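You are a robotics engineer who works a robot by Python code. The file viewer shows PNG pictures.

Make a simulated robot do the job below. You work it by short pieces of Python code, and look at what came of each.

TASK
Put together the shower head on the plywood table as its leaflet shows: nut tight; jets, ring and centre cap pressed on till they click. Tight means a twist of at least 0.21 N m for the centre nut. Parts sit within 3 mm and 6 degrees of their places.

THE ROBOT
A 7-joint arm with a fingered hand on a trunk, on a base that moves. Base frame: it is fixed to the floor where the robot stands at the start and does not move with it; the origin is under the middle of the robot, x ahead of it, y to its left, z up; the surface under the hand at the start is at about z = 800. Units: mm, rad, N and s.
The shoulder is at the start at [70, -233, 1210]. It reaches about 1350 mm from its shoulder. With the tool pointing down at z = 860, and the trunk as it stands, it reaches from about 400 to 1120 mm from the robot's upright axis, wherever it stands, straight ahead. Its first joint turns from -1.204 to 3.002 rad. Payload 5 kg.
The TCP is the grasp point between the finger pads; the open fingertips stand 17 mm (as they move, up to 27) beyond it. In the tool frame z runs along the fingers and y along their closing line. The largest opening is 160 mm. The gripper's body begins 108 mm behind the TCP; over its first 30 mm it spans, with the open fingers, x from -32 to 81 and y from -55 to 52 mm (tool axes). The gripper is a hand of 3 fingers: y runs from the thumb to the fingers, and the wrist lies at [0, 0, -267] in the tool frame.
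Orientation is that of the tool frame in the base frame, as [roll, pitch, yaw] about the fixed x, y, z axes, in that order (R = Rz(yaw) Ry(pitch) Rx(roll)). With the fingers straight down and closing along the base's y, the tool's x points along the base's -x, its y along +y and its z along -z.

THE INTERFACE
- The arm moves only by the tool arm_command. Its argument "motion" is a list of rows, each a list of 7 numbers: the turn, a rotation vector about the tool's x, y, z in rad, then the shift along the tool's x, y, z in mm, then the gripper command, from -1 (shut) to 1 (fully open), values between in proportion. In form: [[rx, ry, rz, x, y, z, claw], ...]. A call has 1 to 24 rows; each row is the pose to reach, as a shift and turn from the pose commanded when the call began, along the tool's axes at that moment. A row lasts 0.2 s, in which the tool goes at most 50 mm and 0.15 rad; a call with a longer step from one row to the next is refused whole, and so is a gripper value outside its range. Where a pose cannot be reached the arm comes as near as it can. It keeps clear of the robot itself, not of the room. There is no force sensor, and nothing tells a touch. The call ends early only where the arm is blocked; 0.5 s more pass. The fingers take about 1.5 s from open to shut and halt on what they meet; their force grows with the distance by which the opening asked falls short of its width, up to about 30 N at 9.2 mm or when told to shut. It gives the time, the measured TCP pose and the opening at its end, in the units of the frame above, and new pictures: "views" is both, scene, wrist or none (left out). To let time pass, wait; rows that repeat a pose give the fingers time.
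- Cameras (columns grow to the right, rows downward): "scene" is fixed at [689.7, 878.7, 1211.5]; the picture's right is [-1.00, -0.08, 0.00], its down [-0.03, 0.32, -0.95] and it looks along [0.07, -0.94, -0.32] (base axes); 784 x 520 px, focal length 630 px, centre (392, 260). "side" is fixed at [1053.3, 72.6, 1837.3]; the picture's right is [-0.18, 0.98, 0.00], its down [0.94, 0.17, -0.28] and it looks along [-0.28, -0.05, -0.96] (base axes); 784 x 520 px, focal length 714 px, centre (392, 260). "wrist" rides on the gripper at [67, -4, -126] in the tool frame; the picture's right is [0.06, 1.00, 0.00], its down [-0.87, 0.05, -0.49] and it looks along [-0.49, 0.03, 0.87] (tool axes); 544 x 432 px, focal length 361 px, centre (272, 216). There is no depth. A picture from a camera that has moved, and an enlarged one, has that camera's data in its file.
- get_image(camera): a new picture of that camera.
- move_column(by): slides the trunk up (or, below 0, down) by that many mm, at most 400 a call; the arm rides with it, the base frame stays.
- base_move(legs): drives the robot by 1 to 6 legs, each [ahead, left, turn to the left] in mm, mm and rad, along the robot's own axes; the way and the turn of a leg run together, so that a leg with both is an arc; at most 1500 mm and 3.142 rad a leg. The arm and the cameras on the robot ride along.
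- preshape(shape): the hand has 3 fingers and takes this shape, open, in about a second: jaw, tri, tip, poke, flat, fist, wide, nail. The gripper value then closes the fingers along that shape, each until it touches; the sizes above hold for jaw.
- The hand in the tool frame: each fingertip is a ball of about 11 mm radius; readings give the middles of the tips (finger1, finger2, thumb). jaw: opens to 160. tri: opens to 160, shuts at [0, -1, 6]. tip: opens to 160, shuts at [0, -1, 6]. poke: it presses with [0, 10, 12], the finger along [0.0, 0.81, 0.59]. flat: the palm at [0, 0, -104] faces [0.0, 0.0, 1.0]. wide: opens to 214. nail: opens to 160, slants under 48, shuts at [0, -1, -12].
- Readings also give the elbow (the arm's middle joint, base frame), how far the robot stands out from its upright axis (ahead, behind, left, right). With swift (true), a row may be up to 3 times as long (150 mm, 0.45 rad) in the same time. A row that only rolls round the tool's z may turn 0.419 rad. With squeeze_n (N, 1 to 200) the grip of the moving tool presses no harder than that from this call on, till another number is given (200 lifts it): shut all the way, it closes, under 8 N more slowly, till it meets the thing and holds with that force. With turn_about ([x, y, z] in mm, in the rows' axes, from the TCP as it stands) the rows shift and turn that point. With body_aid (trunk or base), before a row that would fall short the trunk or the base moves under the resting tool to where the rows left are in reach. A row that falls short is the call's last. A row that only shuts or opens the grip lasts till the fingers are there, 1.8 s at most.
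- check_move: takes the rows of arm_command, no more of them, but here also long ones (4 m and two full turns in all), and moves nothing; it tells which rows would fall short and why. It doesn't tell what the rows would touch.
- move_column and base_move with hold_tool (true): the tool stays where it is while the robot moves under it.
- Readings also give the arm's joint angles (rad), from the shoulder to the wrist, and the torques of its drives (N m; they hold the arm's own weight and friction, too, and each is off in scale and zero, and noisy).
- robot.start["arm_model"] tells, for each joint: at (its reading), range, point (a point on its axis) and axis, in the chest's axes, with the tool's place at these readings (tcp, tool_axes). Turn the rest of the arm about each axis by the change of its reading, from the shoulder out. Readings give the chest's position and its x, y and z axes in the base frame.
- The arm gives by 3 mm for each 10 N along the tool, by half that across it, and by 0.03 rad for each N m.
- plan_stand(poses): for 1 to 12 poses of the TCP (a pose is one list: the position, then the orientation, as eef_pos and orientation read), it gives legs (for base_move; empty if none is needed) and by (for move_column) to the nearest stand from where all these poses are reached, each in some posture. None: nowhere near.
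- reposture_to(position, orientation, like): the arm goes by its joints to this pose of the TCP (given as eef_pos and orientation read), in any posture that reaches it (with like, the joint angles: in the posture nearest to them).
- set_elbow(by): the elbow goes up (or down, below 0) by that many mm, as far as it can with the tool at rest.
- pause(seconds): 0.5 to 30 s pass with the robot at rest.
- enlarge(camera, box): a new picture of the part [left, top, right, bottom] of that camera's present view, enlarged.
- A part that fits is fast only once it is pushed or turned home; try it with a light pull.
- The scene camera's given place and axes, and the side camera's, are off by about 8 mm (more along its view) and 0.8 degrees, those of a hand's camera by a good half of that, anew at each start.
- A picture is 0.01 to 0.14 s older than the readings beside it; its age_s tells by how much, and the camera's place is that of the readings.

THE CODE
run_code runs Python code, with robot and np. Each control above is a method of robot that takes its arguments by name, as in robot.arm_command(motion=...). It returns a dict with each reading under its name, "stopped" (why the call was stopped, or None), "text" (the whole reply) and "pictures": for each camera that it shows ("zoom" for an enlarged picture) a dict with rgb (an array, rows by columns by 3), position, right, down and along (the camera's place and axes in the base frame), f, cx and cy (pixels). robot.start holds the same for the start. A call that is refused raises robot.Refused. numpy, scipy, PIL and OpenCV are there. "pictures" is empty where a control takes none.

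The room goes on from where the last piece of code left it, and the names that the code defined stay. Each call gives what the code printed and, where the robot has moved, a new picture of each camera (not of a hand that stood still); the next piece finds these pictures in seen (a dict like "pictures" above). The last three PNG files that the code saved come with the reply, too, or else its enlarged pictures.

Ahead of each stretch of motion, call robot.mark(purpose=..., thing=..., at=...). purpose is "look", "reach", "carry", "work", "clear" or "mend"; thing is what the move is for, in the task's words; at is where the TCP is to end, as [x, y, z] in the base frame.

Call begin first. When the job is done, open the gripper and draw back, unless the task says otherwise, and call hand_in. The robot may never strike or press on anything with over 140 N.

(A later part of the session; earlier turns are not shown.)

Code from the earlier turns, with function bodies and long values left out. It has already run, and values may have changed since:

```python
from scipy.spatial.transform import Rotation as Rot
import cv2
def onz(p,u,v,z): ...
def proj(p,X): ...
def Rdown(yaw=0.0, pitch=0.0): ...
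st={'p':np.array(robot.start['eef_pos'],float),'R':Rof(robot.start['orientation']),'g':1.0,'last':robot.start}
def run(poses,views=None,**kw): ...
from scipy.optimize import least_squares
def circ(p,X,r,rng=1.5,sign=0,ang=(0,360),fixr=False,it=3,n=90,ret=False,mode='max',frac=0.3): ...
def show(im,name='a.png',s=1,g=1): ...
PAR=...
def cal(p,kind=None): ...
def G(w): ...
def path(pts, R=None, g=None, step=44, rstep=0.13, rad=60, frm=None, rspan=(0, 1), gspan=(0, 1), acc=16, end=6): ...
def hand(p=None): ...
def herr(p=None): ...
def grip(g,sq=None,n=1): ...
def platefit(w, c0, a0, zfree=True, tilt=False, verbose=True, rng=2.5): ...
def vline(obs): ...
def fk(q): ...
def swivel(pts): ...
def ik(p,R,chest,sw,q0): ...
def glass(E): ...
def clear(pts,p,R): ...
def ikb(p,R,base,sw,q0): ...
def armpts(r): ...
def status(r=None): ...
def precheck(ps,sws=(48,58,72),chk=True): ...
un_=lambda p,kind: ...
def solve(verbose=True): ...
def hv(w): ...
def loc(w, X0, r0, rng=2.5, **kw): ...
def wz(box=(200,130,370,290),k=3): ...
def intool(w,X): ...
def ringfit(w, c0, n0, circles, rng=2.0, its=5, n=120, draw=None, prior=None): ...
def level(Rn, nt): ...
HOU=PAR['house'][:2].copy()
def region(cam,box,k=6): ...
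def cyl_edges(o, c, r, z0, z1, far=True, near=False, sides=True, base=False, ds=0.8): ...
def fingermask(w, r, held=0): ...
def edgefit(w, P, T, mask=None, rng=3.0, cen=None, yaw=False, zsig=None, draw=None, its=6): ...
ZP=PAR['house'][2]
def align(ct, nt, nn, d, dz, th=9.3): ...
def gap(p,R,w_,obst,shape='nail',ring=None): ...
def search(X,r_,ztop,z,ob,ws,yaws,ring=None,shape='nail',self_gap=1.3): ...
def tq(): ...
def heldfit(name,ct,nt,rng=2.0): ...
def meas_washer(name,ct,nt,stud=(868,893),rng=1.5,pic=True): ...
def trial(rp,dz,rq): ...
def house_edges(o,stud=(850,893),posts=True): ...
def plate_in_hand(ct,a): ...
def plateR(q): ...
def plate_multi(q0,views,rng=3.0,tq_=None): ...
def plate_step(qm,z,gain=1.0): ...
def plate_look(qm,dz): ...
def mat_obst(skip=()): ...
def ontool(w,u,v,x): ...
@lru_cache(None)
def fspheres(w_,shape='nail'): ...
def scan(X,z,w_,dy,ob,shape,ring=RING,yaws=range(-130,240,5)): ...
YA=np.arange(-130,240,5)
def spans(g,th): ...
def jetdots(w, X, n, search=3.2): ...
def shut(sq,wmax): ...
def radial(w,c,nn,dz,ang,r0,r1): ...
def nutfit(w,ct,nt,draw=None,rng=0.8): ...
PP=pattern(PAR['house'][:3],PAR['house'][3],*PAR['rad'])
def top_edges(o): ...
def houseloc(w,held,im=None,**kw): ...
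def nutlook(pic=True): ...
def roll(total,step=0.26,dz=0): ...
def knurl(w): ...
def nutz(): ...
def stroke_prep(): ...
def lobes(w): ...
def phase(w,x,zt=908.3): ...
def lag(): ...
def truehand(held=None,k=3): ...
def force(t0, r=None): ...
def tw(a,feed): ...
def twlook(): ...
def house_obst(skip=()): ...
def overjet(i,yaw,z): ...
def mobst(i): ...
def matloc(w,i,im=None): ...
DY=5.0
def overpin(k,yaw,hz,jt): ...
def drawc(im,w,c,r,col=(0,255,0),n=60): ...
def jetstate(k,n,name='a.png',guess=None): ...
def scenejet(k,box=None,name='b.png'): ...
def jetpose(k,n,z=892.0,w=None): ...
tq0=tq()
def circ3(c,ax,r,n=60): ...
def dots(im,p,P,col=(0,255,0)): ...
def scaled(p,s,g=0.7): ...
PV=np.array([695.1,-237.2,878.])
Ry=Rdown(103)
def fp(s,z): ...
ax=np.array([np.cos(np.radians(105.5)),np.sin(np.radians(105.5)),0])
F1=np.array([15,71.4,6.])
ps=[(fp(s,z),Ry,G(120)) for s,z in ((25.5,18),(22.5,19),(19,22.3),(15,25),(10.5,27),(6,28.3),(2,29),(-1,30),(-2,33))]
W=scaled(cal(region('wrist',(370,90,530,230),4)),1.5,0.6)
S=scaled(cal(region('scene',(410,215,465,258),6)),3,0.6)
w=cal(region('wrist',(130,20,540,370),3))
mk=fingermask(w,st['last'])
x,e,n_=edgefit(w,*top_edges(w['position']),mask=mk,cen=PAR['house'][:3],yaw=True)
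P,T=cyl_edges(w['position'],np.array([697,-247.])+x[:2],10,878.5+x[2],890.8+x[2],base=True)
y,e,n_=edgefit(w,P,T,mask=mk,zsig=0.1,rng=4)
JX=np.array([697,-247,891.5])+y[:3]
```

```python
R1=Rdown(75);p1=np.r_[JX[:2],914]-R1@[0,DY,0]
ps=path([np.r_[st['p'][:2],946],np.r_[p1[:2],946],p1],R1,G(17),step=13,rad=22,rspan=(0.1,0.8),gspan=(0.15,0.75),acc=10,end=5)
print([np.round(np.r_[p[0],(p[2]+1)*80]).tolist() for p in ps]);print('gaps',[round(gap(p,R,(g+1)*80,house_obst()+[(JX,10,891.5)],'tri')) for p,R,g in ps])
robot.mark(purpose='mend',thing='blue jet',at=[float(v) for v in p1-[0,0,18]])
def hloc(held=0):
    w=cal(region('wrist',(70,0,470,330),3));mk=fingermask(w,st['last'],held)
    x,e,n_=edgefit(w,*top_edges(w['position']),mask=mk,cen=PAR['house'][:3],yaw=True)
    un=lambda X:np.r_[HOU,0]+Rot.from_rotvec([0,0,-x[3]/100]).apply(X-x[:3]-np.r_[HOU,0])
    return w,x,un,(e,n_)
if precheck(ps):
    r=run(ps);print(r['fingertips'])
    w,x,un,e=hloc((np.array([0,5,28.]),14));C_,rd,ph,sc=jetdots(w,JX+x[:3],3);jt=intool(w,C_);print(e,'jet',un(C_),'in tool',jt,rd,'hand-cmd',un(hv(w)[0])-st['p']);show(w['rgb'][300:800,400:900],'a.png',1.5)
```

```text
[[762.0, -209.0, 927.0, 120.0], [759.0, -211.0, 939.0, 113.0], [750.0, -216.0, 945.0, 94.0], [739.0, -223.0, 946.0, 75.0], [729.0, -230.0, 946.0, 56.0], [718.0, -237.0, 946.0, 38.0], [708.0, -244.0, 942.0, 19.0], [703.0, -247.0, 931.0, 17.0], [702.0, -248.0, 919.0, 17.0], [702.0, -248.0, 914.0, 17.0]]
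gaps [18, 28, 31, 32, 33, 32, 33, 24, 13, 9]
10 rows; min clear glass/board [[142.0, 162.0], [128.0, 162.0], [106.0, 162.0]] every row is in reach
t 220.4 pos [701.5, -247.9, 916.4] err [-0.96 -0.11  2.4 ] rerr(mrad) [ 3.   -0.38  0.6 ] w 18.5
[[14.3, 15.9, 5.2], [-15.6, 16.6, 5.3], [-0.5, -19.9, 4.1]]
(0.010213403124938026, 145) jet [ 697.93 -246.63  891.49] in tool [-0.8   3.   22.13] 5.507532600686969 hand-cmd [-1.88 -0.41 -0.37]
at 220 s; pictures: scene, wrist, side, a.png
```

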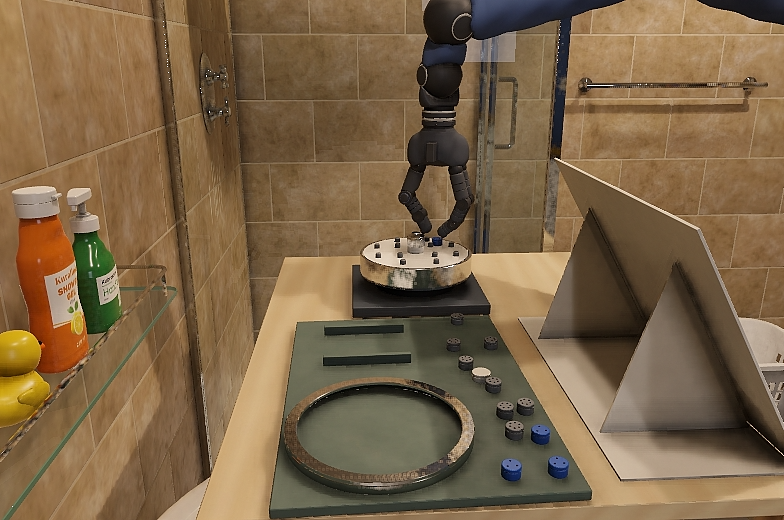

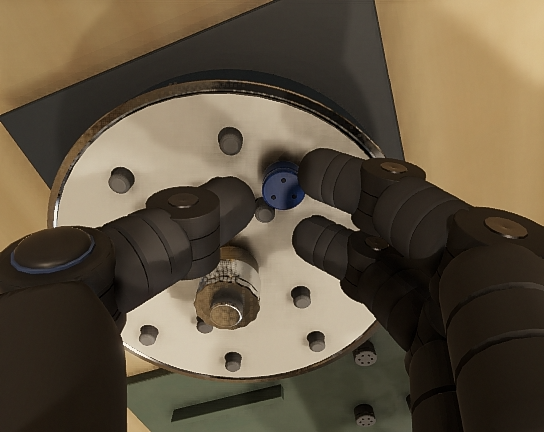

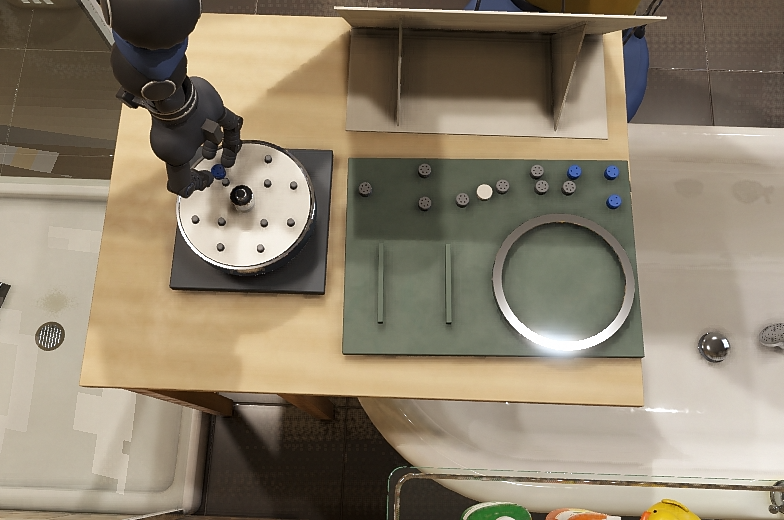

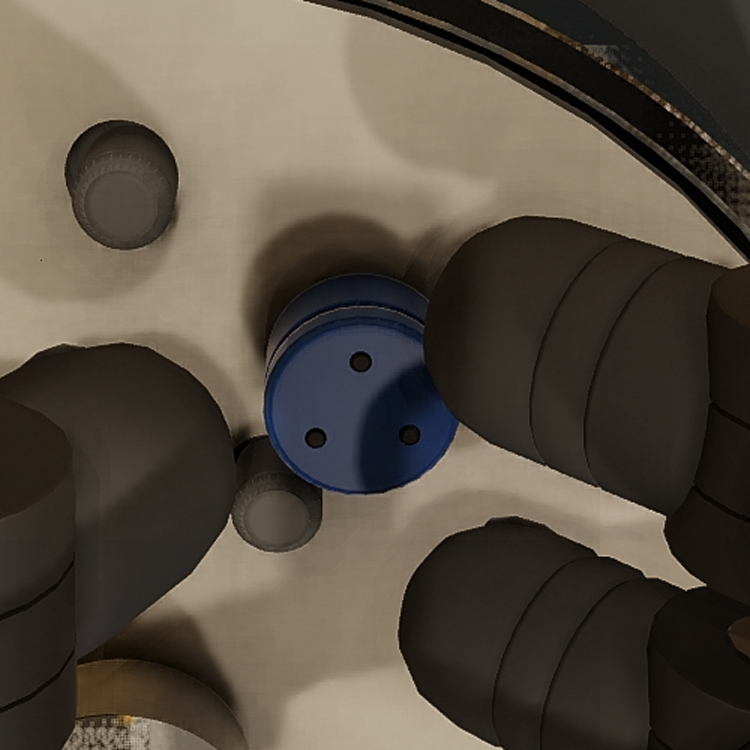

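```python
p2=st['p']+R1@(jt-[0,4.0,3.6])
run([(p2+[0,0,11],R1,G(20.5)),(p2+[0,0,3],R1,G(20.5)),(p2,R1,G(20.5))]);print(st['last']['fingertips'])
r=grip(G(5),9,1);print(r['fingertips'])
w,x,un,e=hloc((np.array([0,5,12.]),14));C_,rd,ph,sc=jetdots(w,hv(w)[0]+hv(w)[1]@[0,4.5,un(hv(w)[0])[2]-891.5],3);jt=intool(w,C_);print(e,'jet',un(C_),'in tool',jt,rd,'hand-cmd',un(hv(w)[0])-st['p']);show(w['rgb'][400:800,440:900],'a.png',1.5)
```

```text
t 221.4 pos [704.1, -246.3, 898.0] err [0.46 0.98 2.53] rerr(mrad) [ 4.42 -2.83  2.59] w 20.4
[[14.4, 20.2, 5.7], [-15.3, 21.0, 5.7], [0.0, -22.3, 5.9]]
t 222.2 pos [703.4, -248.2, 896.5] err [-0.24 -0.92  1.03] rerr(mrad) [ 3.   -0.38  0.6 ] w 8.9
[[15.7, 11.6, 4.5], [-15.5, 11.8, 5.0], [-0.3, -13.1, 3.3]]
(0.028344289352384304, 91) jet [ 697.57 -246.67  891.5 ] in tool [0.65 5.09 3.64] 5.504318357948679 hand-cmd [-0.98 -0.08 -0.33]
at 222 s; pictures: scene, wrist, side, a.png
```

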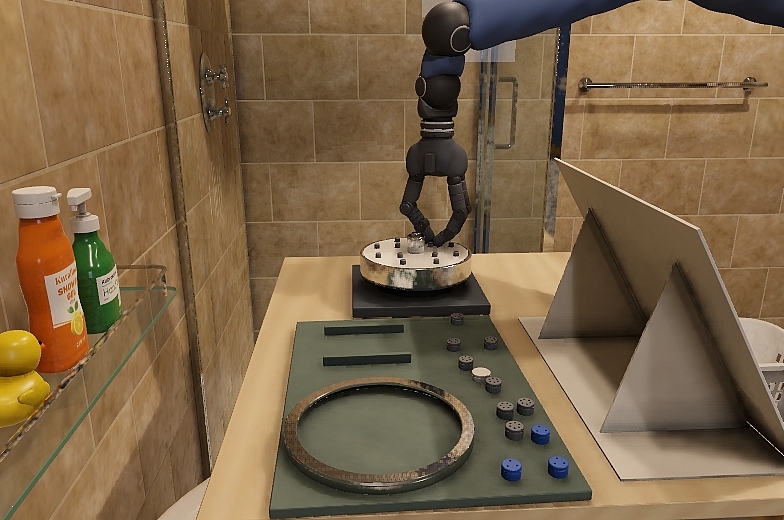

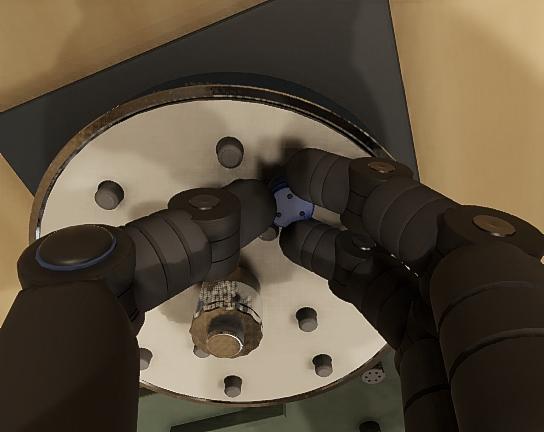

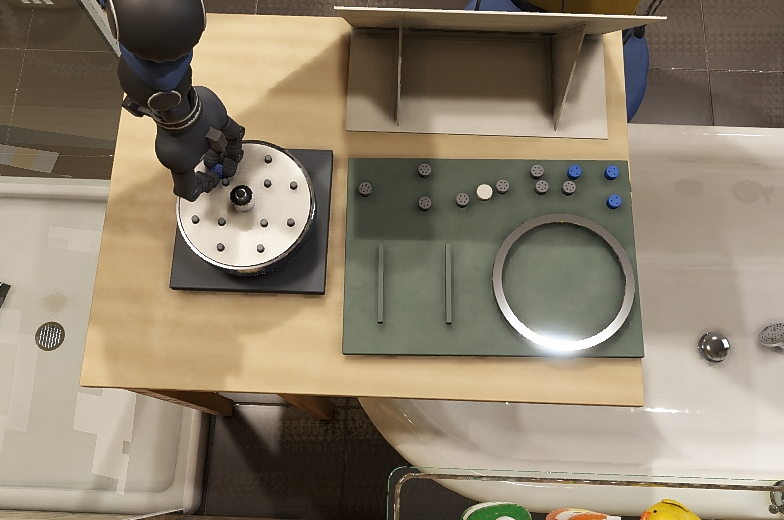

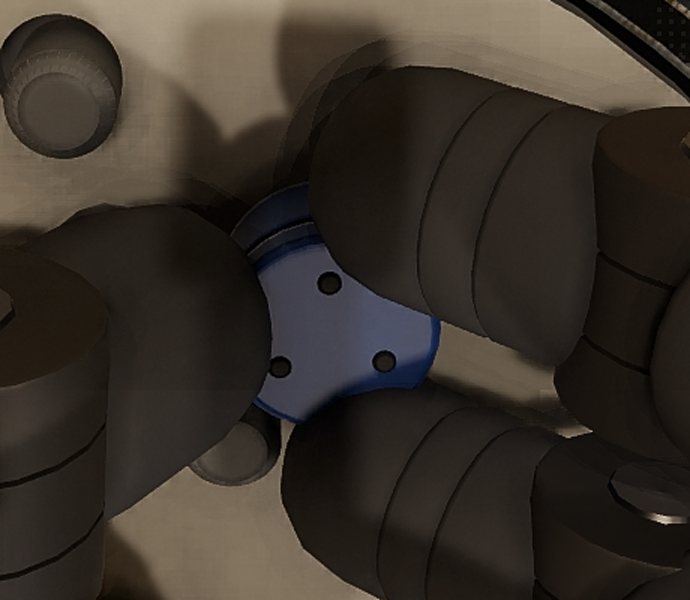

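```python
JT=np.array([0.6,5.1,3.7]);p3,R3=overpin(8,86,5,JT);p3=p3-[-0.9,-0.3,-0.7]
ps=path([np.r_[st['p'][:2],915],np.r_[p3[:2],915],p3],R3,None,step=9,rad=7,rspan=(0.35,0.9),acc=5,end=3)
print([np.round(p[0]).tolist() for p in ps]);print('gaps',[round(gap(p,R,3,house_obst(),'tri')) for p,R,g in ps])
robot.mark(purpose='carry',thing='blue jet',at=[float(v) for v in p3-[0,0,13]])
r=run(ps);print(r['fingertips'])
def heldjet(k,n,name='a.png'):
    w,x,un,e=hloc((JT+[0,0,7],14));h,R=hv(w);C_,rd,ph,sc=jetdots(w,h+R@JT,n);d=un(C_)-PP[k]
    o=w['position'];v=C_-o;P=PP[k]+(C_-un(C_));t=((P-o)[:2]@v[:2])/(v[:2]@v[:2]);Q=un(o+t*v)
    print('fit %.3f %d'%e,'in tool',intool(w,C_).round(2),'rd %.3f sc %.2f'%(rd,sc),'jet-pin',d.round(2),'top z',(d[2]+ZP).round(2),'by axis',Q[2].round(2),'hand-cmd',(un(h)-st['p']).round(2),'F',force(tq0).round(1))
    if name: show(w['rgb'][420:780,460:860],name,1.6,0.8)
    return d
tq0=tq();d=heldjet(8,3)
```

```text
[[704.0, -247.0, 900.0], [704.0, -247.0, 908.0], [706.0, -244.0, 915.0], [712.0, -238.0, 915.0], [716.0, -233.0, 912.0], [716.0, -233.0, 909.0]]
gaps [2, 8, 14, 14, 8, 8]
t 223.9 pos [716.3, -232.2, 910.4] err [0.6  0.55 1.22] rerr(mrad) [ 2.04  0.45 -1.39] w 3.2
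[[14.8, 10.5, 6.4], [-14.8, 11.3, 5.5], [-0.9, -13.5, 4.1]]
fit 0.032 160 in tool [1.5 6.  3.7] rd 5.386 sc 0.64 jet-pin [-0.73 -1.88 19.3 ] top z 905.58 by axis 902.23 hand-cmd [-0.67 -1.35  0.1 ] F [-0. -0. -0.]
at 224 s; pictures: scene, wrist, side, a.png
```

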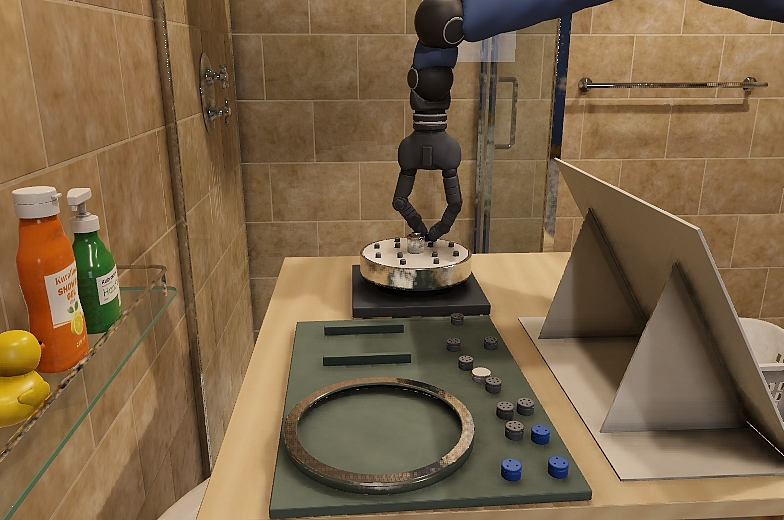

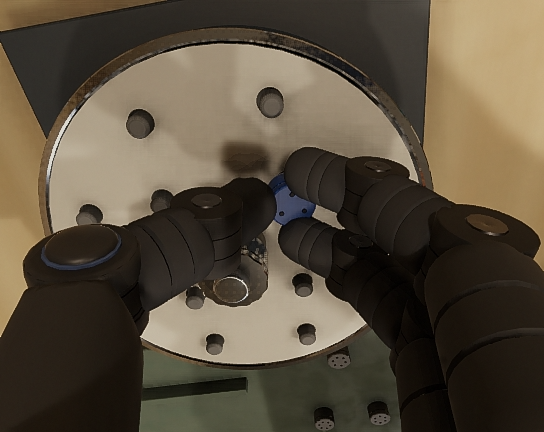

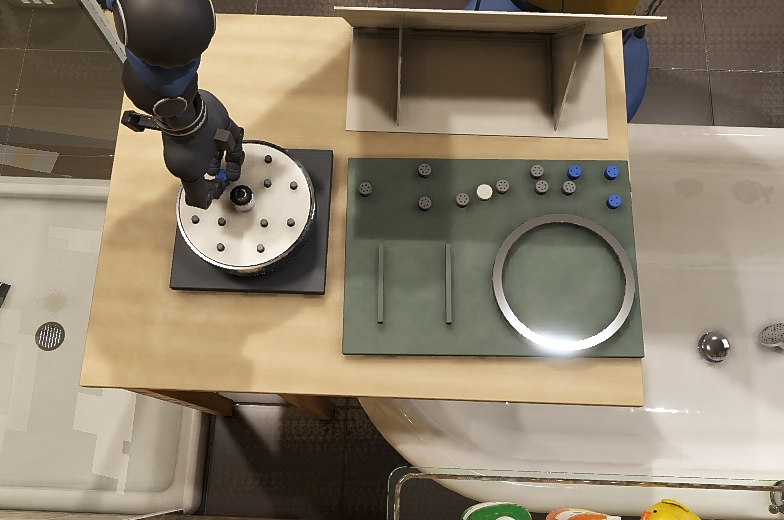

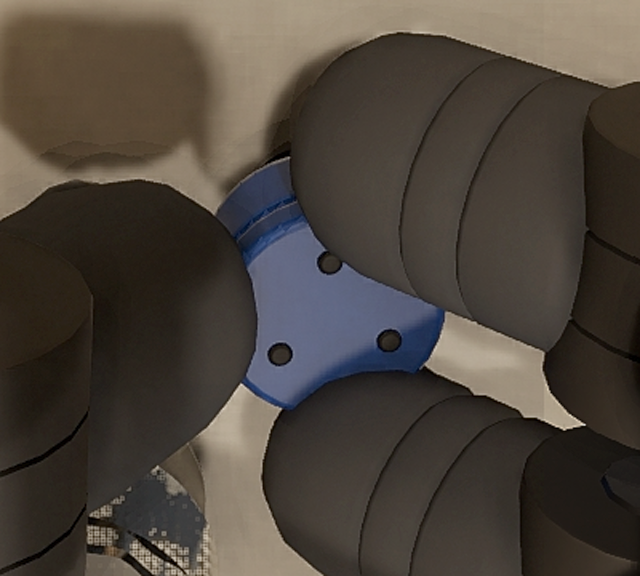

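```python
w,x,un,e=hloc((JT+[0,0,7],14))
W=scaled(cal(region('wrist',(248,158,336,228),6)),2,0.7);h,R=hv(W)
def dotpix(W,C0,n):
    C_,rd,ph,sc=jetdots(W,C0,n);a=ph+np.arange(n)*2*np.pi/n
    return np.array([proj(W,circ(W,C_+[5.5*np.cos(t),5.5*np.sin(t),0],1.1,0.7,sign=1,mode='outer',frac=0.5,n=24)[0][None])[0] for t in a]),C_,a
uv,C_,a=dotpix(W,h+R@JT,3);print(uv)
def mod(q):
    Rj=Rot.from_rotvec([q[3],q[4],0]).as_matrix();return q[:3]+(5.51*np.stack([np.cos(a+q[5]),np.sin(a+q[5]),0*a],1))@Rj.T,Rj
o=least_squares(lambda q:np.r_[(proj(W,mod(q)[0])-uv).ravel(),q[3:5]*5],np.r_[C_,0,0,0]);q=o.x;print(intool(W,q[:3]),np.degrees(q[3:5]),o.fun)
Rj=mod(q)[1];im=W['rgb'].copy();dots(im,W,circ3(q[:3]-0.7*Rj[:,2],Rj[:,2],10));dots(im,W,circ3(q[:3]-13*Rj[:,2],Rj[:,2],10),(255,255,0));show(im,'a.png');scenejet(8);
```

```text
[[404.5  669.81]
 [677.58 636.1 ]
 [527.86 441.51]]
[0.58 6.17 5.46] [-0.98 -5.86] [ 0.01 -0.02  0.01  0.02 -0.02 -0.   -0.09 -0.51]
at 224 s; pictures: a.png, b.png
```

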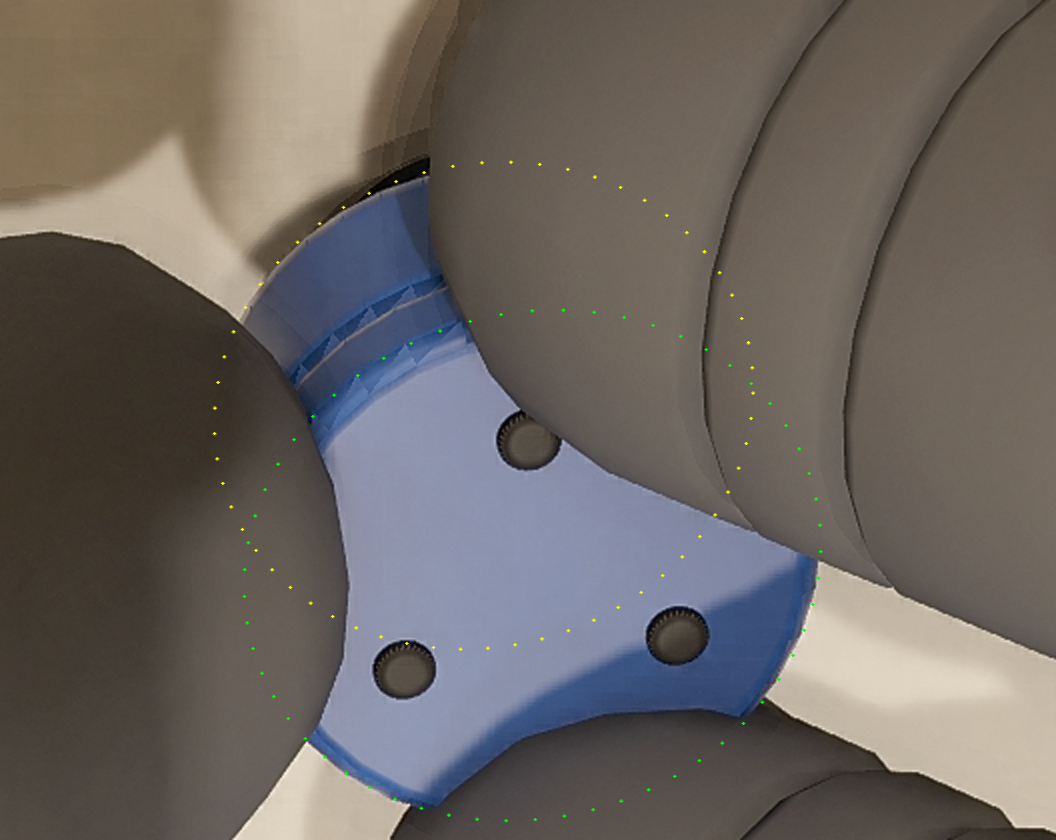

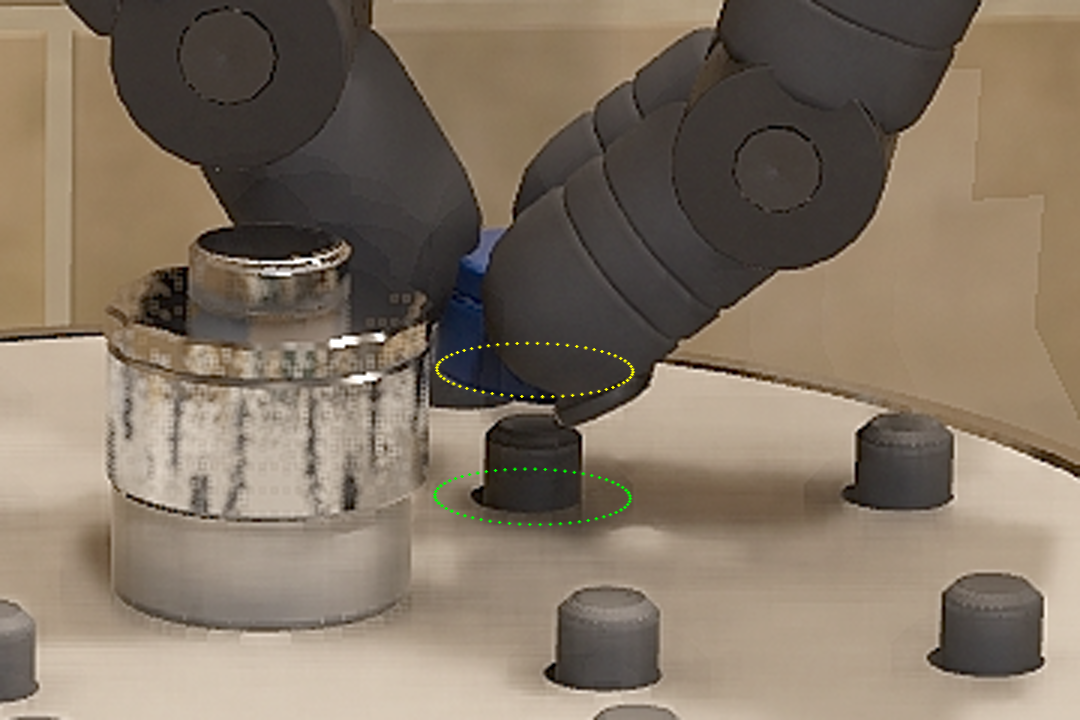

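```python
B=un(q[:3]-13.5*Rj[:,2]);d=B-PP[8];print('foot-pin',d)
pseat=st['p']-[d[0],d[1],B[2]-878];R_=st['R'];tq0=tq()
robot.mark(purpose='carry',thing='blue jet',at=[float(v) for v in pseat])
r=run([(pseat+[0,0,z],R_,G(5)) for z in (10,7,4,1.5)],squeeze_n=5);print(r['fingertips'])
JT=np.array([0.6,6,5.5]);heldjet(8,3);scenejet(8);
```

```text
foot-pin [ 0.54 -1.18  4.1 ]
t 225.2 pos [715.1, -231.2, 900.4] err [-0.06  0.37  2.1 ] rerr(mrad) [ 2.11  1.45 -1.39] w 2.8
[[14.9, 12.0, 6.1], [-13.9, 11.9, 6.6], [-0.5, -15.2, 4.5]]
fit 0.033 167 in tool [0.16 2.48 5.49] rd 5.322 sc 0.48 jet-pin [2.66 2.16 7.63] top z 893.91 by axis 897.68 hand-cmd [-0.34  0.43  1.11] F [0.1 0.3 4.1]
at 225 s; pictures: scene, wrist, side, a.png, b.png
```

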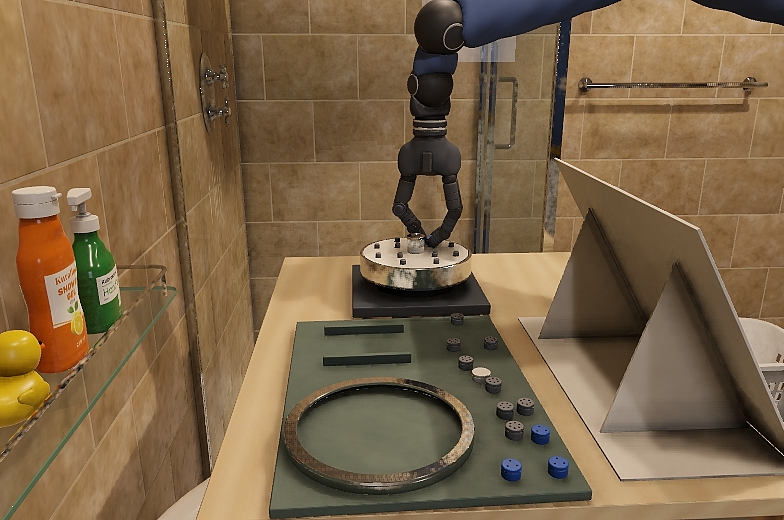

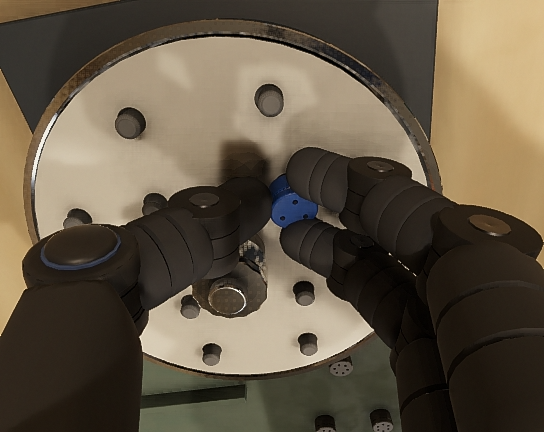

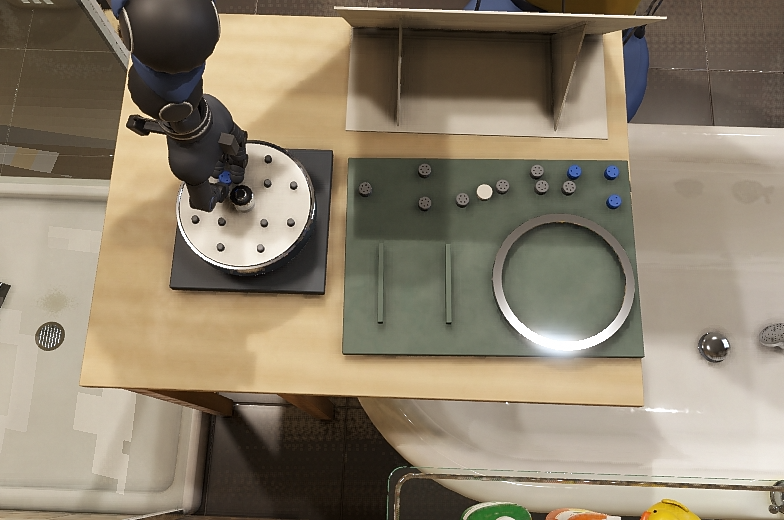

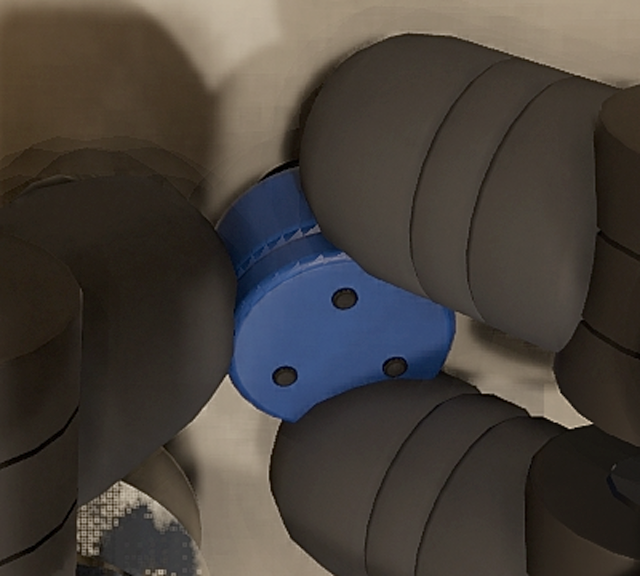

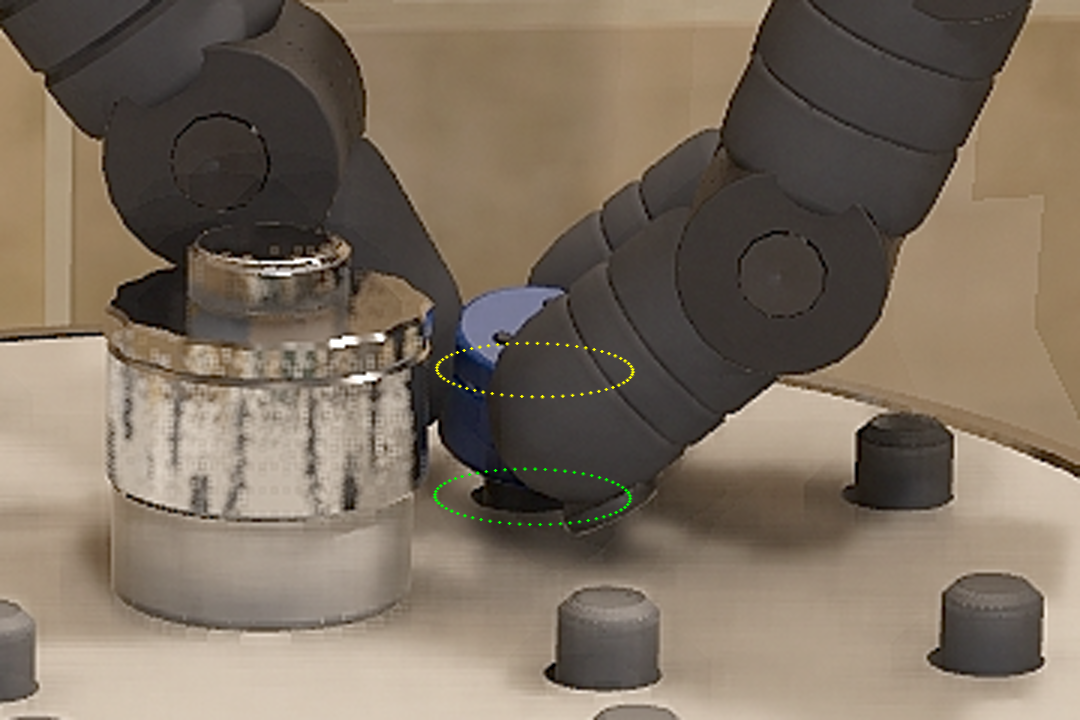

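```python
def jetfull(n,C0t,name=None,prior=5,search=3.2):
    # full pose of a jet's top from its dots (C0t: guess in the tool frame)
    W=scaled(cal(region('wrist',(244,158,334,230),6)),2,0.7);h,R=hv(W);C0=h+R@np.asarray(C0t,float)
    C_,rd,ph,sc=jetdots(W,C0,n,search);a=ph+np.arange(n)*2*np.pi/n
    uv=np.array([proj(W,circ(W,C_+[5.5*np.cos(t),5.5*np.sin(t),0],1.1,0.7,sign=1,mode='outer',frac=0.5,n=24)[0][None])[0] for t in a])
    def mod(q):
        Rj=Rot.from_rotvec([q[3],q[4],0]).as_matrix();return q[:3]+(5.51*np.stack([np.cos(a+q[5]),np.sin(a+q[5]),0*a],1))@Rj.T,Rj
    o=least_squares(lambda q:np.r_[(proj(W,mod(q)[0])-uv).ravel(),q[3:5]*prior],np.r_[C_,0,0,0],loss='soft_l1');q=o.x;Rj=mod(q)[1]
    if name:
        im=W['rgb'].copy();dots(im,W,circ3(q[:3]-0.7*Rj[:,2],Rj[:,2],10));dots(im,W,circ3(q[:3]-13*Rj[:,2],Rj[:,2],10),(255,255,0));dots(im,W,mod(q)[0],(255,0,0));show(im,name)
    return q[:3],Rj[:,2],W,float(abs(o.fun[:-2]).max())
w,x,un,e=hloc((JT+[0,0,7],14))
T_,nz,W,er=jetfull(3,[0,6.8,2],'a.png');print(intool(W,T_),nz,er,'top-pin',un(T_)-PP[8],'foot-pin',un(T_-13.5*nz)-PP[8])
```

```text
[ 0.43  6.73 -0.12] [0.12 0.12 0.99] 0.02463428456849215 top-pin [-1.59  2.2  13.25] foot-pin [-3.2   0.55 -0.05]
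at 225 s; pictures: a.png
```

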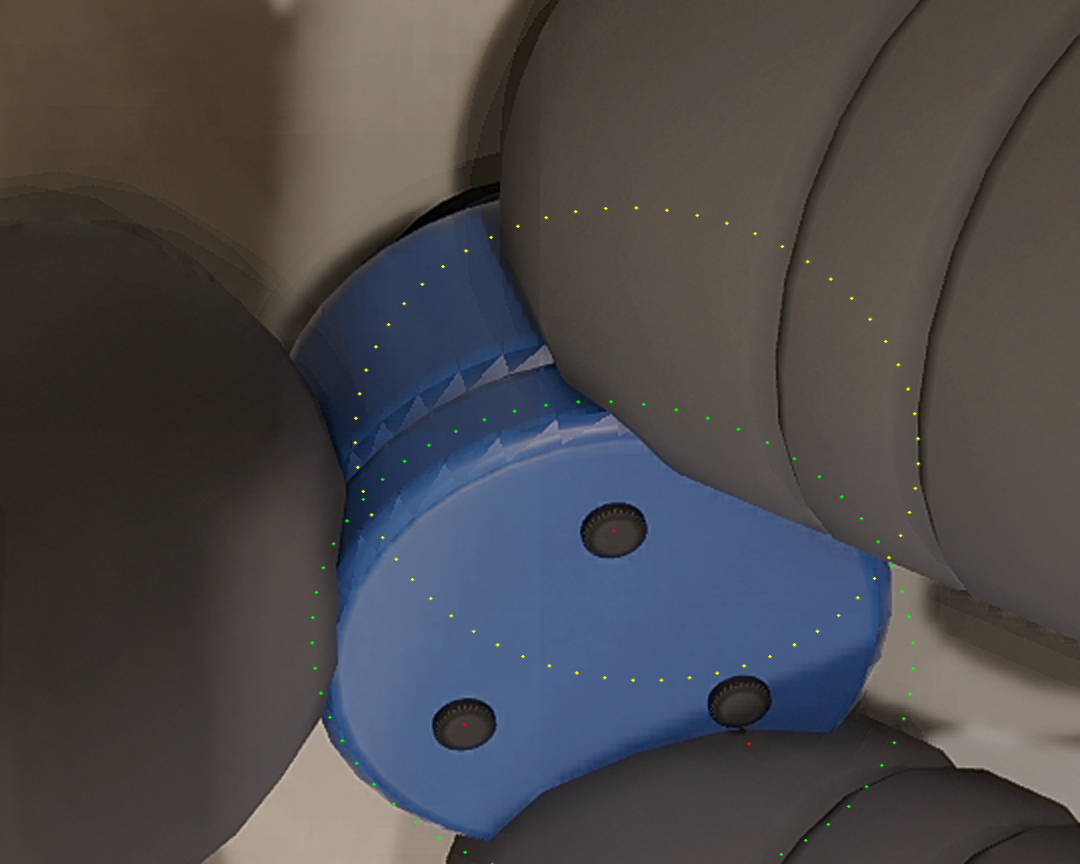

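```python
def blobs(W,C0,rmax=12):
    # dark round dots near C0: pixel centres
    sc=W['f']/((C0-W['position'])@W['along']);g=np.log(W['rgb'].astype('f4').max(-1)+15)
    r=1.1*sc;k=int(r*2.2);yy,xx=np.mgrid[-k:k+1,-k:k+1];rr=np.hypot(xx,yy/0.87)
    inner=(rr<r*0.85).astype('f4');gi=cv2.filter2D(g,-1,inner/inner.sum())
    th=np.arctan2(yy,xx);sec=[]
    for t in np.arange(8)*np.pi/4:
        m=((rr>r*1.25)&(rr<r*1.6)&(np.cos(th-t)>np.cos(np.pi/8))).astype('f4');sec.append(cv2.filter2D(g,-1,m/m.sum()))
    s=np.sort(np.stack(sec),0)[2]-gi
    u0=proj(W,C0[None])[0];Y,X=np.mgrid[:g.shape[0],:g.shape[1]];s[np.hypot(X-u0[0],Y-u0[1])>rmax*sc]=0
    out=[]
    for i in range(8):
        j=np.unravel_index(s.argmax(),s.shape)
        if s[j]<0.12: break
        out.append((j[1]+.5,j[0]+.5,s[j]));s[np.hypot(X-j[1],Y-j[0])<3*sc]=0
    return np.array(out)
h,R=hv(W);bl=blobs(W,h+R@[0,6,3]);print(bl)
def posefit(W,uv,n,C0,n0,prior=3):
    P=np.array([onz(W,u,v,C0[2]) for u,v in uv]);c=P.mean(0) if len(uv)==n else C0
    an=np.arctan2(*(P-c)[:,1::-1].T);ph=np.angle(np.exp(1j*n*an).mean())/n;a=ph+np.round((an-ph)/(2*np.pi/n))*2*np.pi/n
    def mod(q):
        Rj=Rot.from_rotvec([q[3],q[4],0]).as_matrix();return q[:3]+(5.51*np.stack([np.cos(a+q[5]),np.sin(a+q[5]),0*a],1))@Rj.T,Rj
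    q0=np.r_[c,-n0[1],n0[0],0]
    o=least_squares(lambda q:np.r_[(proj(W,mod(q)[0])-uv).ravel(),(q[3:5]-q0[3:5])*prior],q0);return o.x[:3],mod(o.x)[1][:,2],abs(o.fun[:-2]).max()
T_,nz,er=posefit(W,bl[:3,:2],3,h+R@[0,6,3],[-0.2,0.2]);print(intool(W,T_),nz,er,'top-pin',un(T_)-PP[8],'foot-pin',un(T_-13.5*nz)-PP[8])
im=W['rgb'].copy();dots(im,W,circ3(T_-0.7*nz,nz,10));dots(im,W,circ3(T_-13*nz,nz,10),(255,255,0));show(im,'a.png',0.7)
```

```text
[[467.5  722.5    0.86]
 [617.5  526.5    0.85]
 [738.5  694.5    0.49]
 [458.5  853.5    0.36]
 [862.5  732.5    0.24]
 [342.5  519.5    0.22]
 [586.5  379.5    0.21]
 [517.5  285.5    0.16]]
[-0.87  7.01  3.55] [-0.16  0.23  0.96] 0.002277879012581252 top-pin [-1.79  3.52  9.58] foot-pin [ 0.42  0.38 -3.36]
at 225 s; pictures: a.png
```

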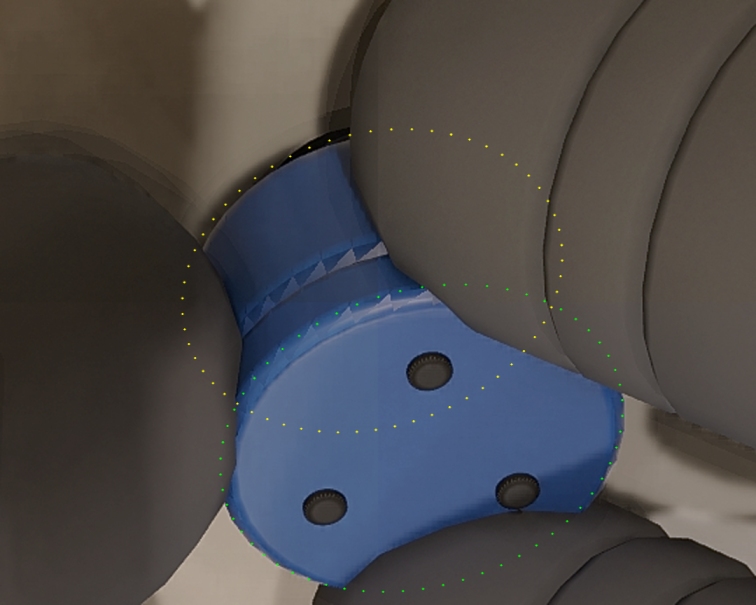

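```python
robot.mark(purpose='mend',thing='blue jet',at=[float(v) for v in st['p']+[1.3,-3,-2]])
p0=st['p'].copy()
r=run([(p0+[0.8,-1.8,0],R_,G(5)),(p0+[1.3,-3,-0.5],R_,G(5)),(p0+[1.3,-3,-2],R_,G(5))]);print(r['fingertips'])
def jet6(k,n,zt,name='a.png',n0=(0,0)):
    w,x,un,e=hloc((np.array([0,5,12.]),14));h,R=hv(w);C0=h+R@[0,5,zt]
    u=proj(w,C0[None])[0]/3+[70,0]
    W=scaled(cal(region('wrist',(u[0]-44,u[1]-38,u[0]+44,u[1]+32),6)),2,0.7);bl=blobs(W,C0,10);bl=bl[bl[:,2]>0.4][:n]
    im=W['rgb'].copy();T_=nz=None
    if len(bl)>=3:
        uv=np.array([proj(W,circ(W,onz(W,u_,v_,C0[2]),1.1,0.5,sign=1,mode='max',n=24)[0][None])[0] for u_,v_,s_ in bl])
        T_,nz,er=posefit(W,uv,n,C0,n0);dots(im,W,circ3(T_-0.7*nz,nz,10));dots(im,W,circ3(T_-13*nz,nz,10),(255,255,0))
        print('dots',len(bl),'err %.2f'%er,'in tool',intool(W,T_).round(2),'axis',nz.round(3),'top-pin',(un(T_)-PP[k]).round(2),'foot-pin',(un(T_-13.5*nz)-PP[k]).round(2));T_=un(T_)
    print('hand-cmd',(un(h)-st['p']).round(2),'F',force(tq0).round(1),'dots',len(bl))
    if name: show(im,name,0.7)
    return T_,nz
jet6(8,3,4);scenejet(8);
```

```text
t 226.2 pos [715.6, -234.2, 898.0] err [-0.86  0.37  1.7 ] rerr(mrad) [ 2.11  1.44 -4.39] w 3.9
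[[14.6, 12.7, 6.9], [-14.6, 12.3, 5.9], [-0.5, -15.2, 4.5]]
dots 3 err 0.01 in tool [0.05 6.73 1.09] axis [-0.09 -0.03  1.  ] top-pin [-1.07 -0.22  9.81] foot-pin [ 0.09  0.24 -3.64]
hand-cmd [-1.14  0.62  0.87] F [-0.   2.7  3.7] dots 3
at 226 s; pictures: scene, wrist, side, a.png, b.png
```

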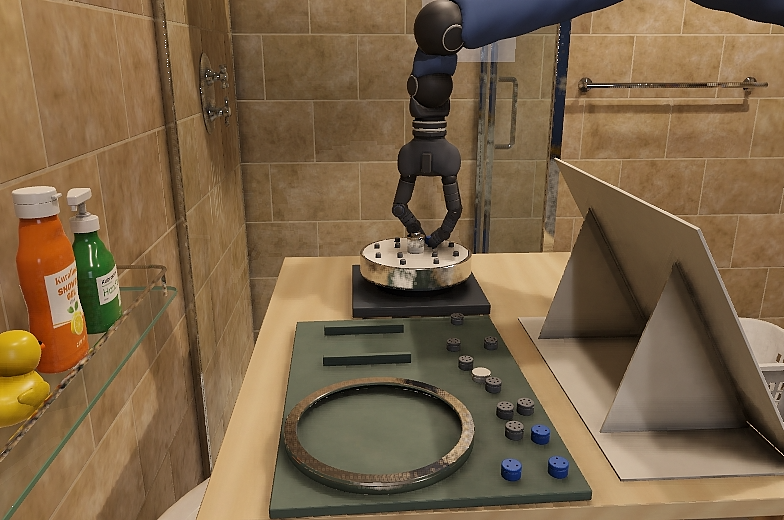

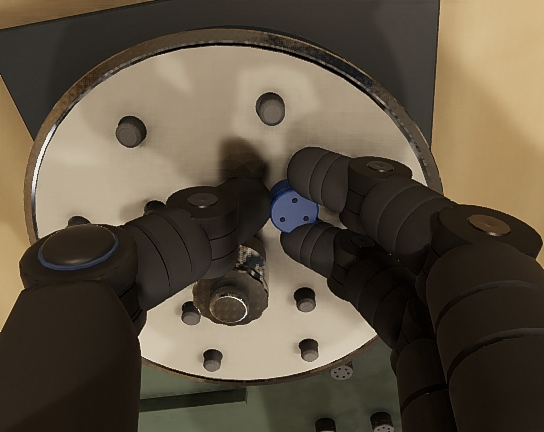

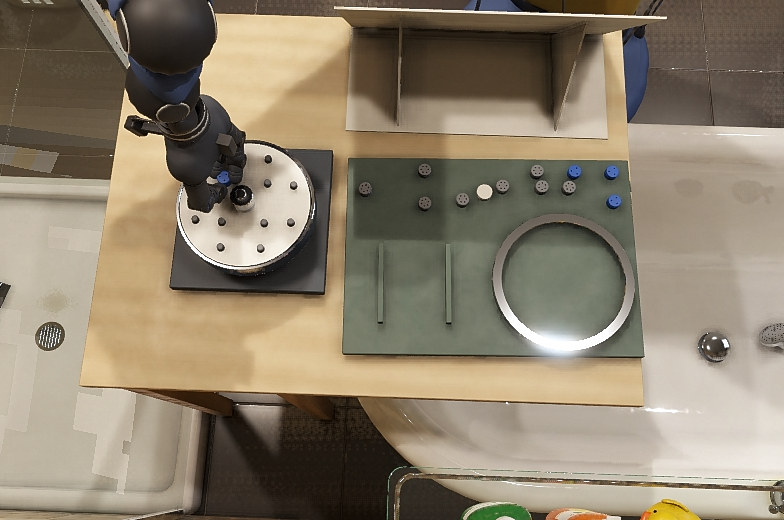

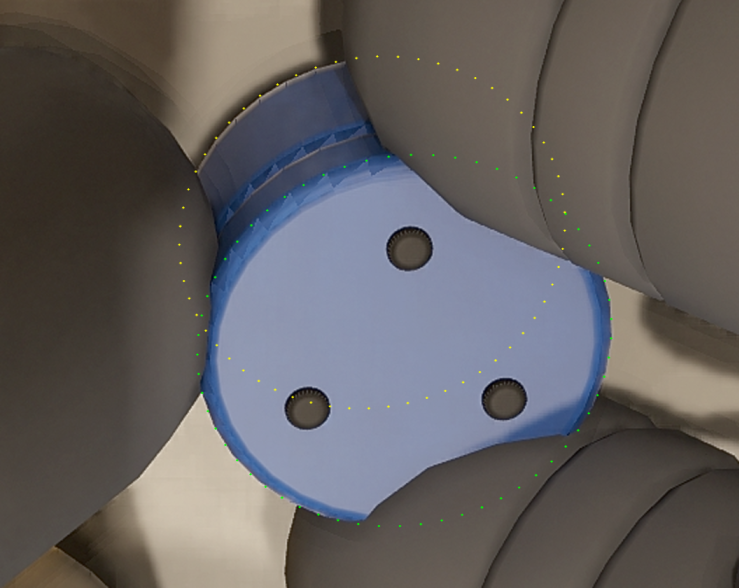

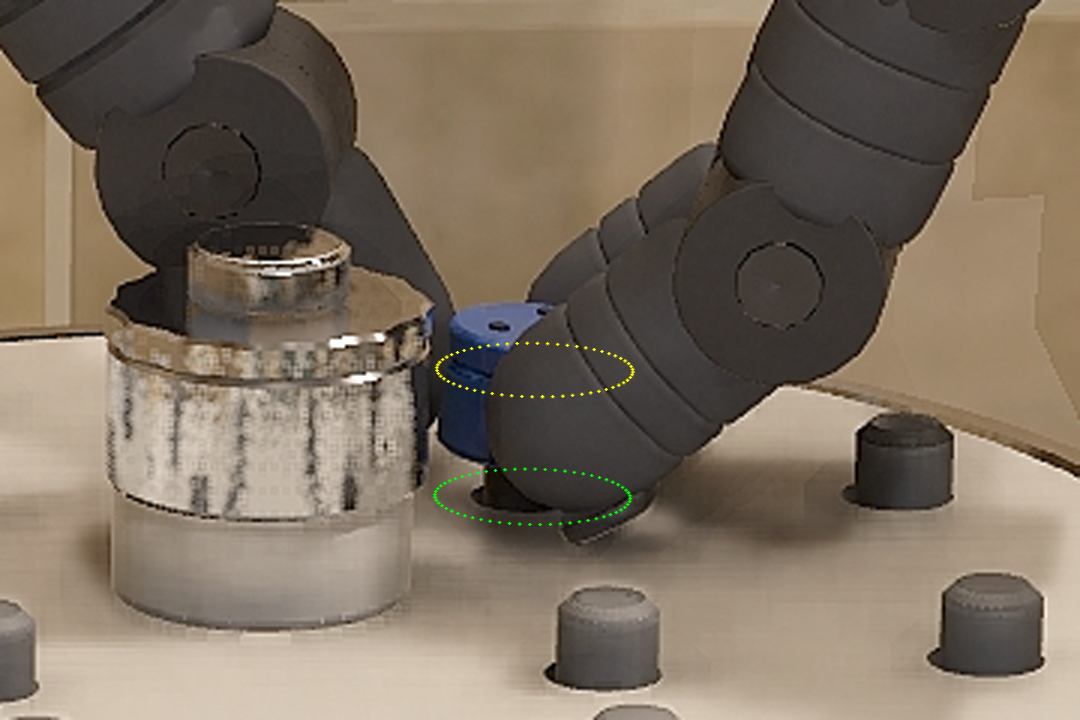

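```python
p0=st['p'].copy();off=np.array([-0.7,-0.3,-0.5])
pp=np.r_[PP[8][:2],891.5+14.6]-R_@[0,-6,0]-off
robot.mark(purpose='work',thing='blue jet',at=[float(v) for v in pp])
r=run([(p0,R_,G(17)),(p0+[0,0,7],R_,G(17)),(p0+[0,0,16],R_,G(17)),(np.r_[(p0[:2]*0.7+pp[:2]*0.3),pp[2]+11],R_,G(17))],squeeze_n=200);print(r['fingertips'])
T_,nz=jet6(8,3,21);scenejet(8);
```

```text
t 228.1 pos [710.9, -234.4, 918.5] err [-1.94 -0.43  0.9 ] rerr(mrad) [ 0.04  0.59 -4.39] w 17.5
[[14.9, 18.4, 5.2], [-14.4, 18.8, 5.7], [0.1, -21.4, 5.4]]
dots 3 err 0.02 in tool [ 0.26  2.18 21.04] axis [-0.05 -0.13  0.99] top-pin [-0.65 -1.64 10.13] foot-pin [ 0.03  0.12 -3.24]
hand-cmd [-1.63 -0.83 -0.15] F [ 0.6  0.2 -0.2] dots 3
at 228 s; pictures: scene, wrist, side, a.png, b.png
```

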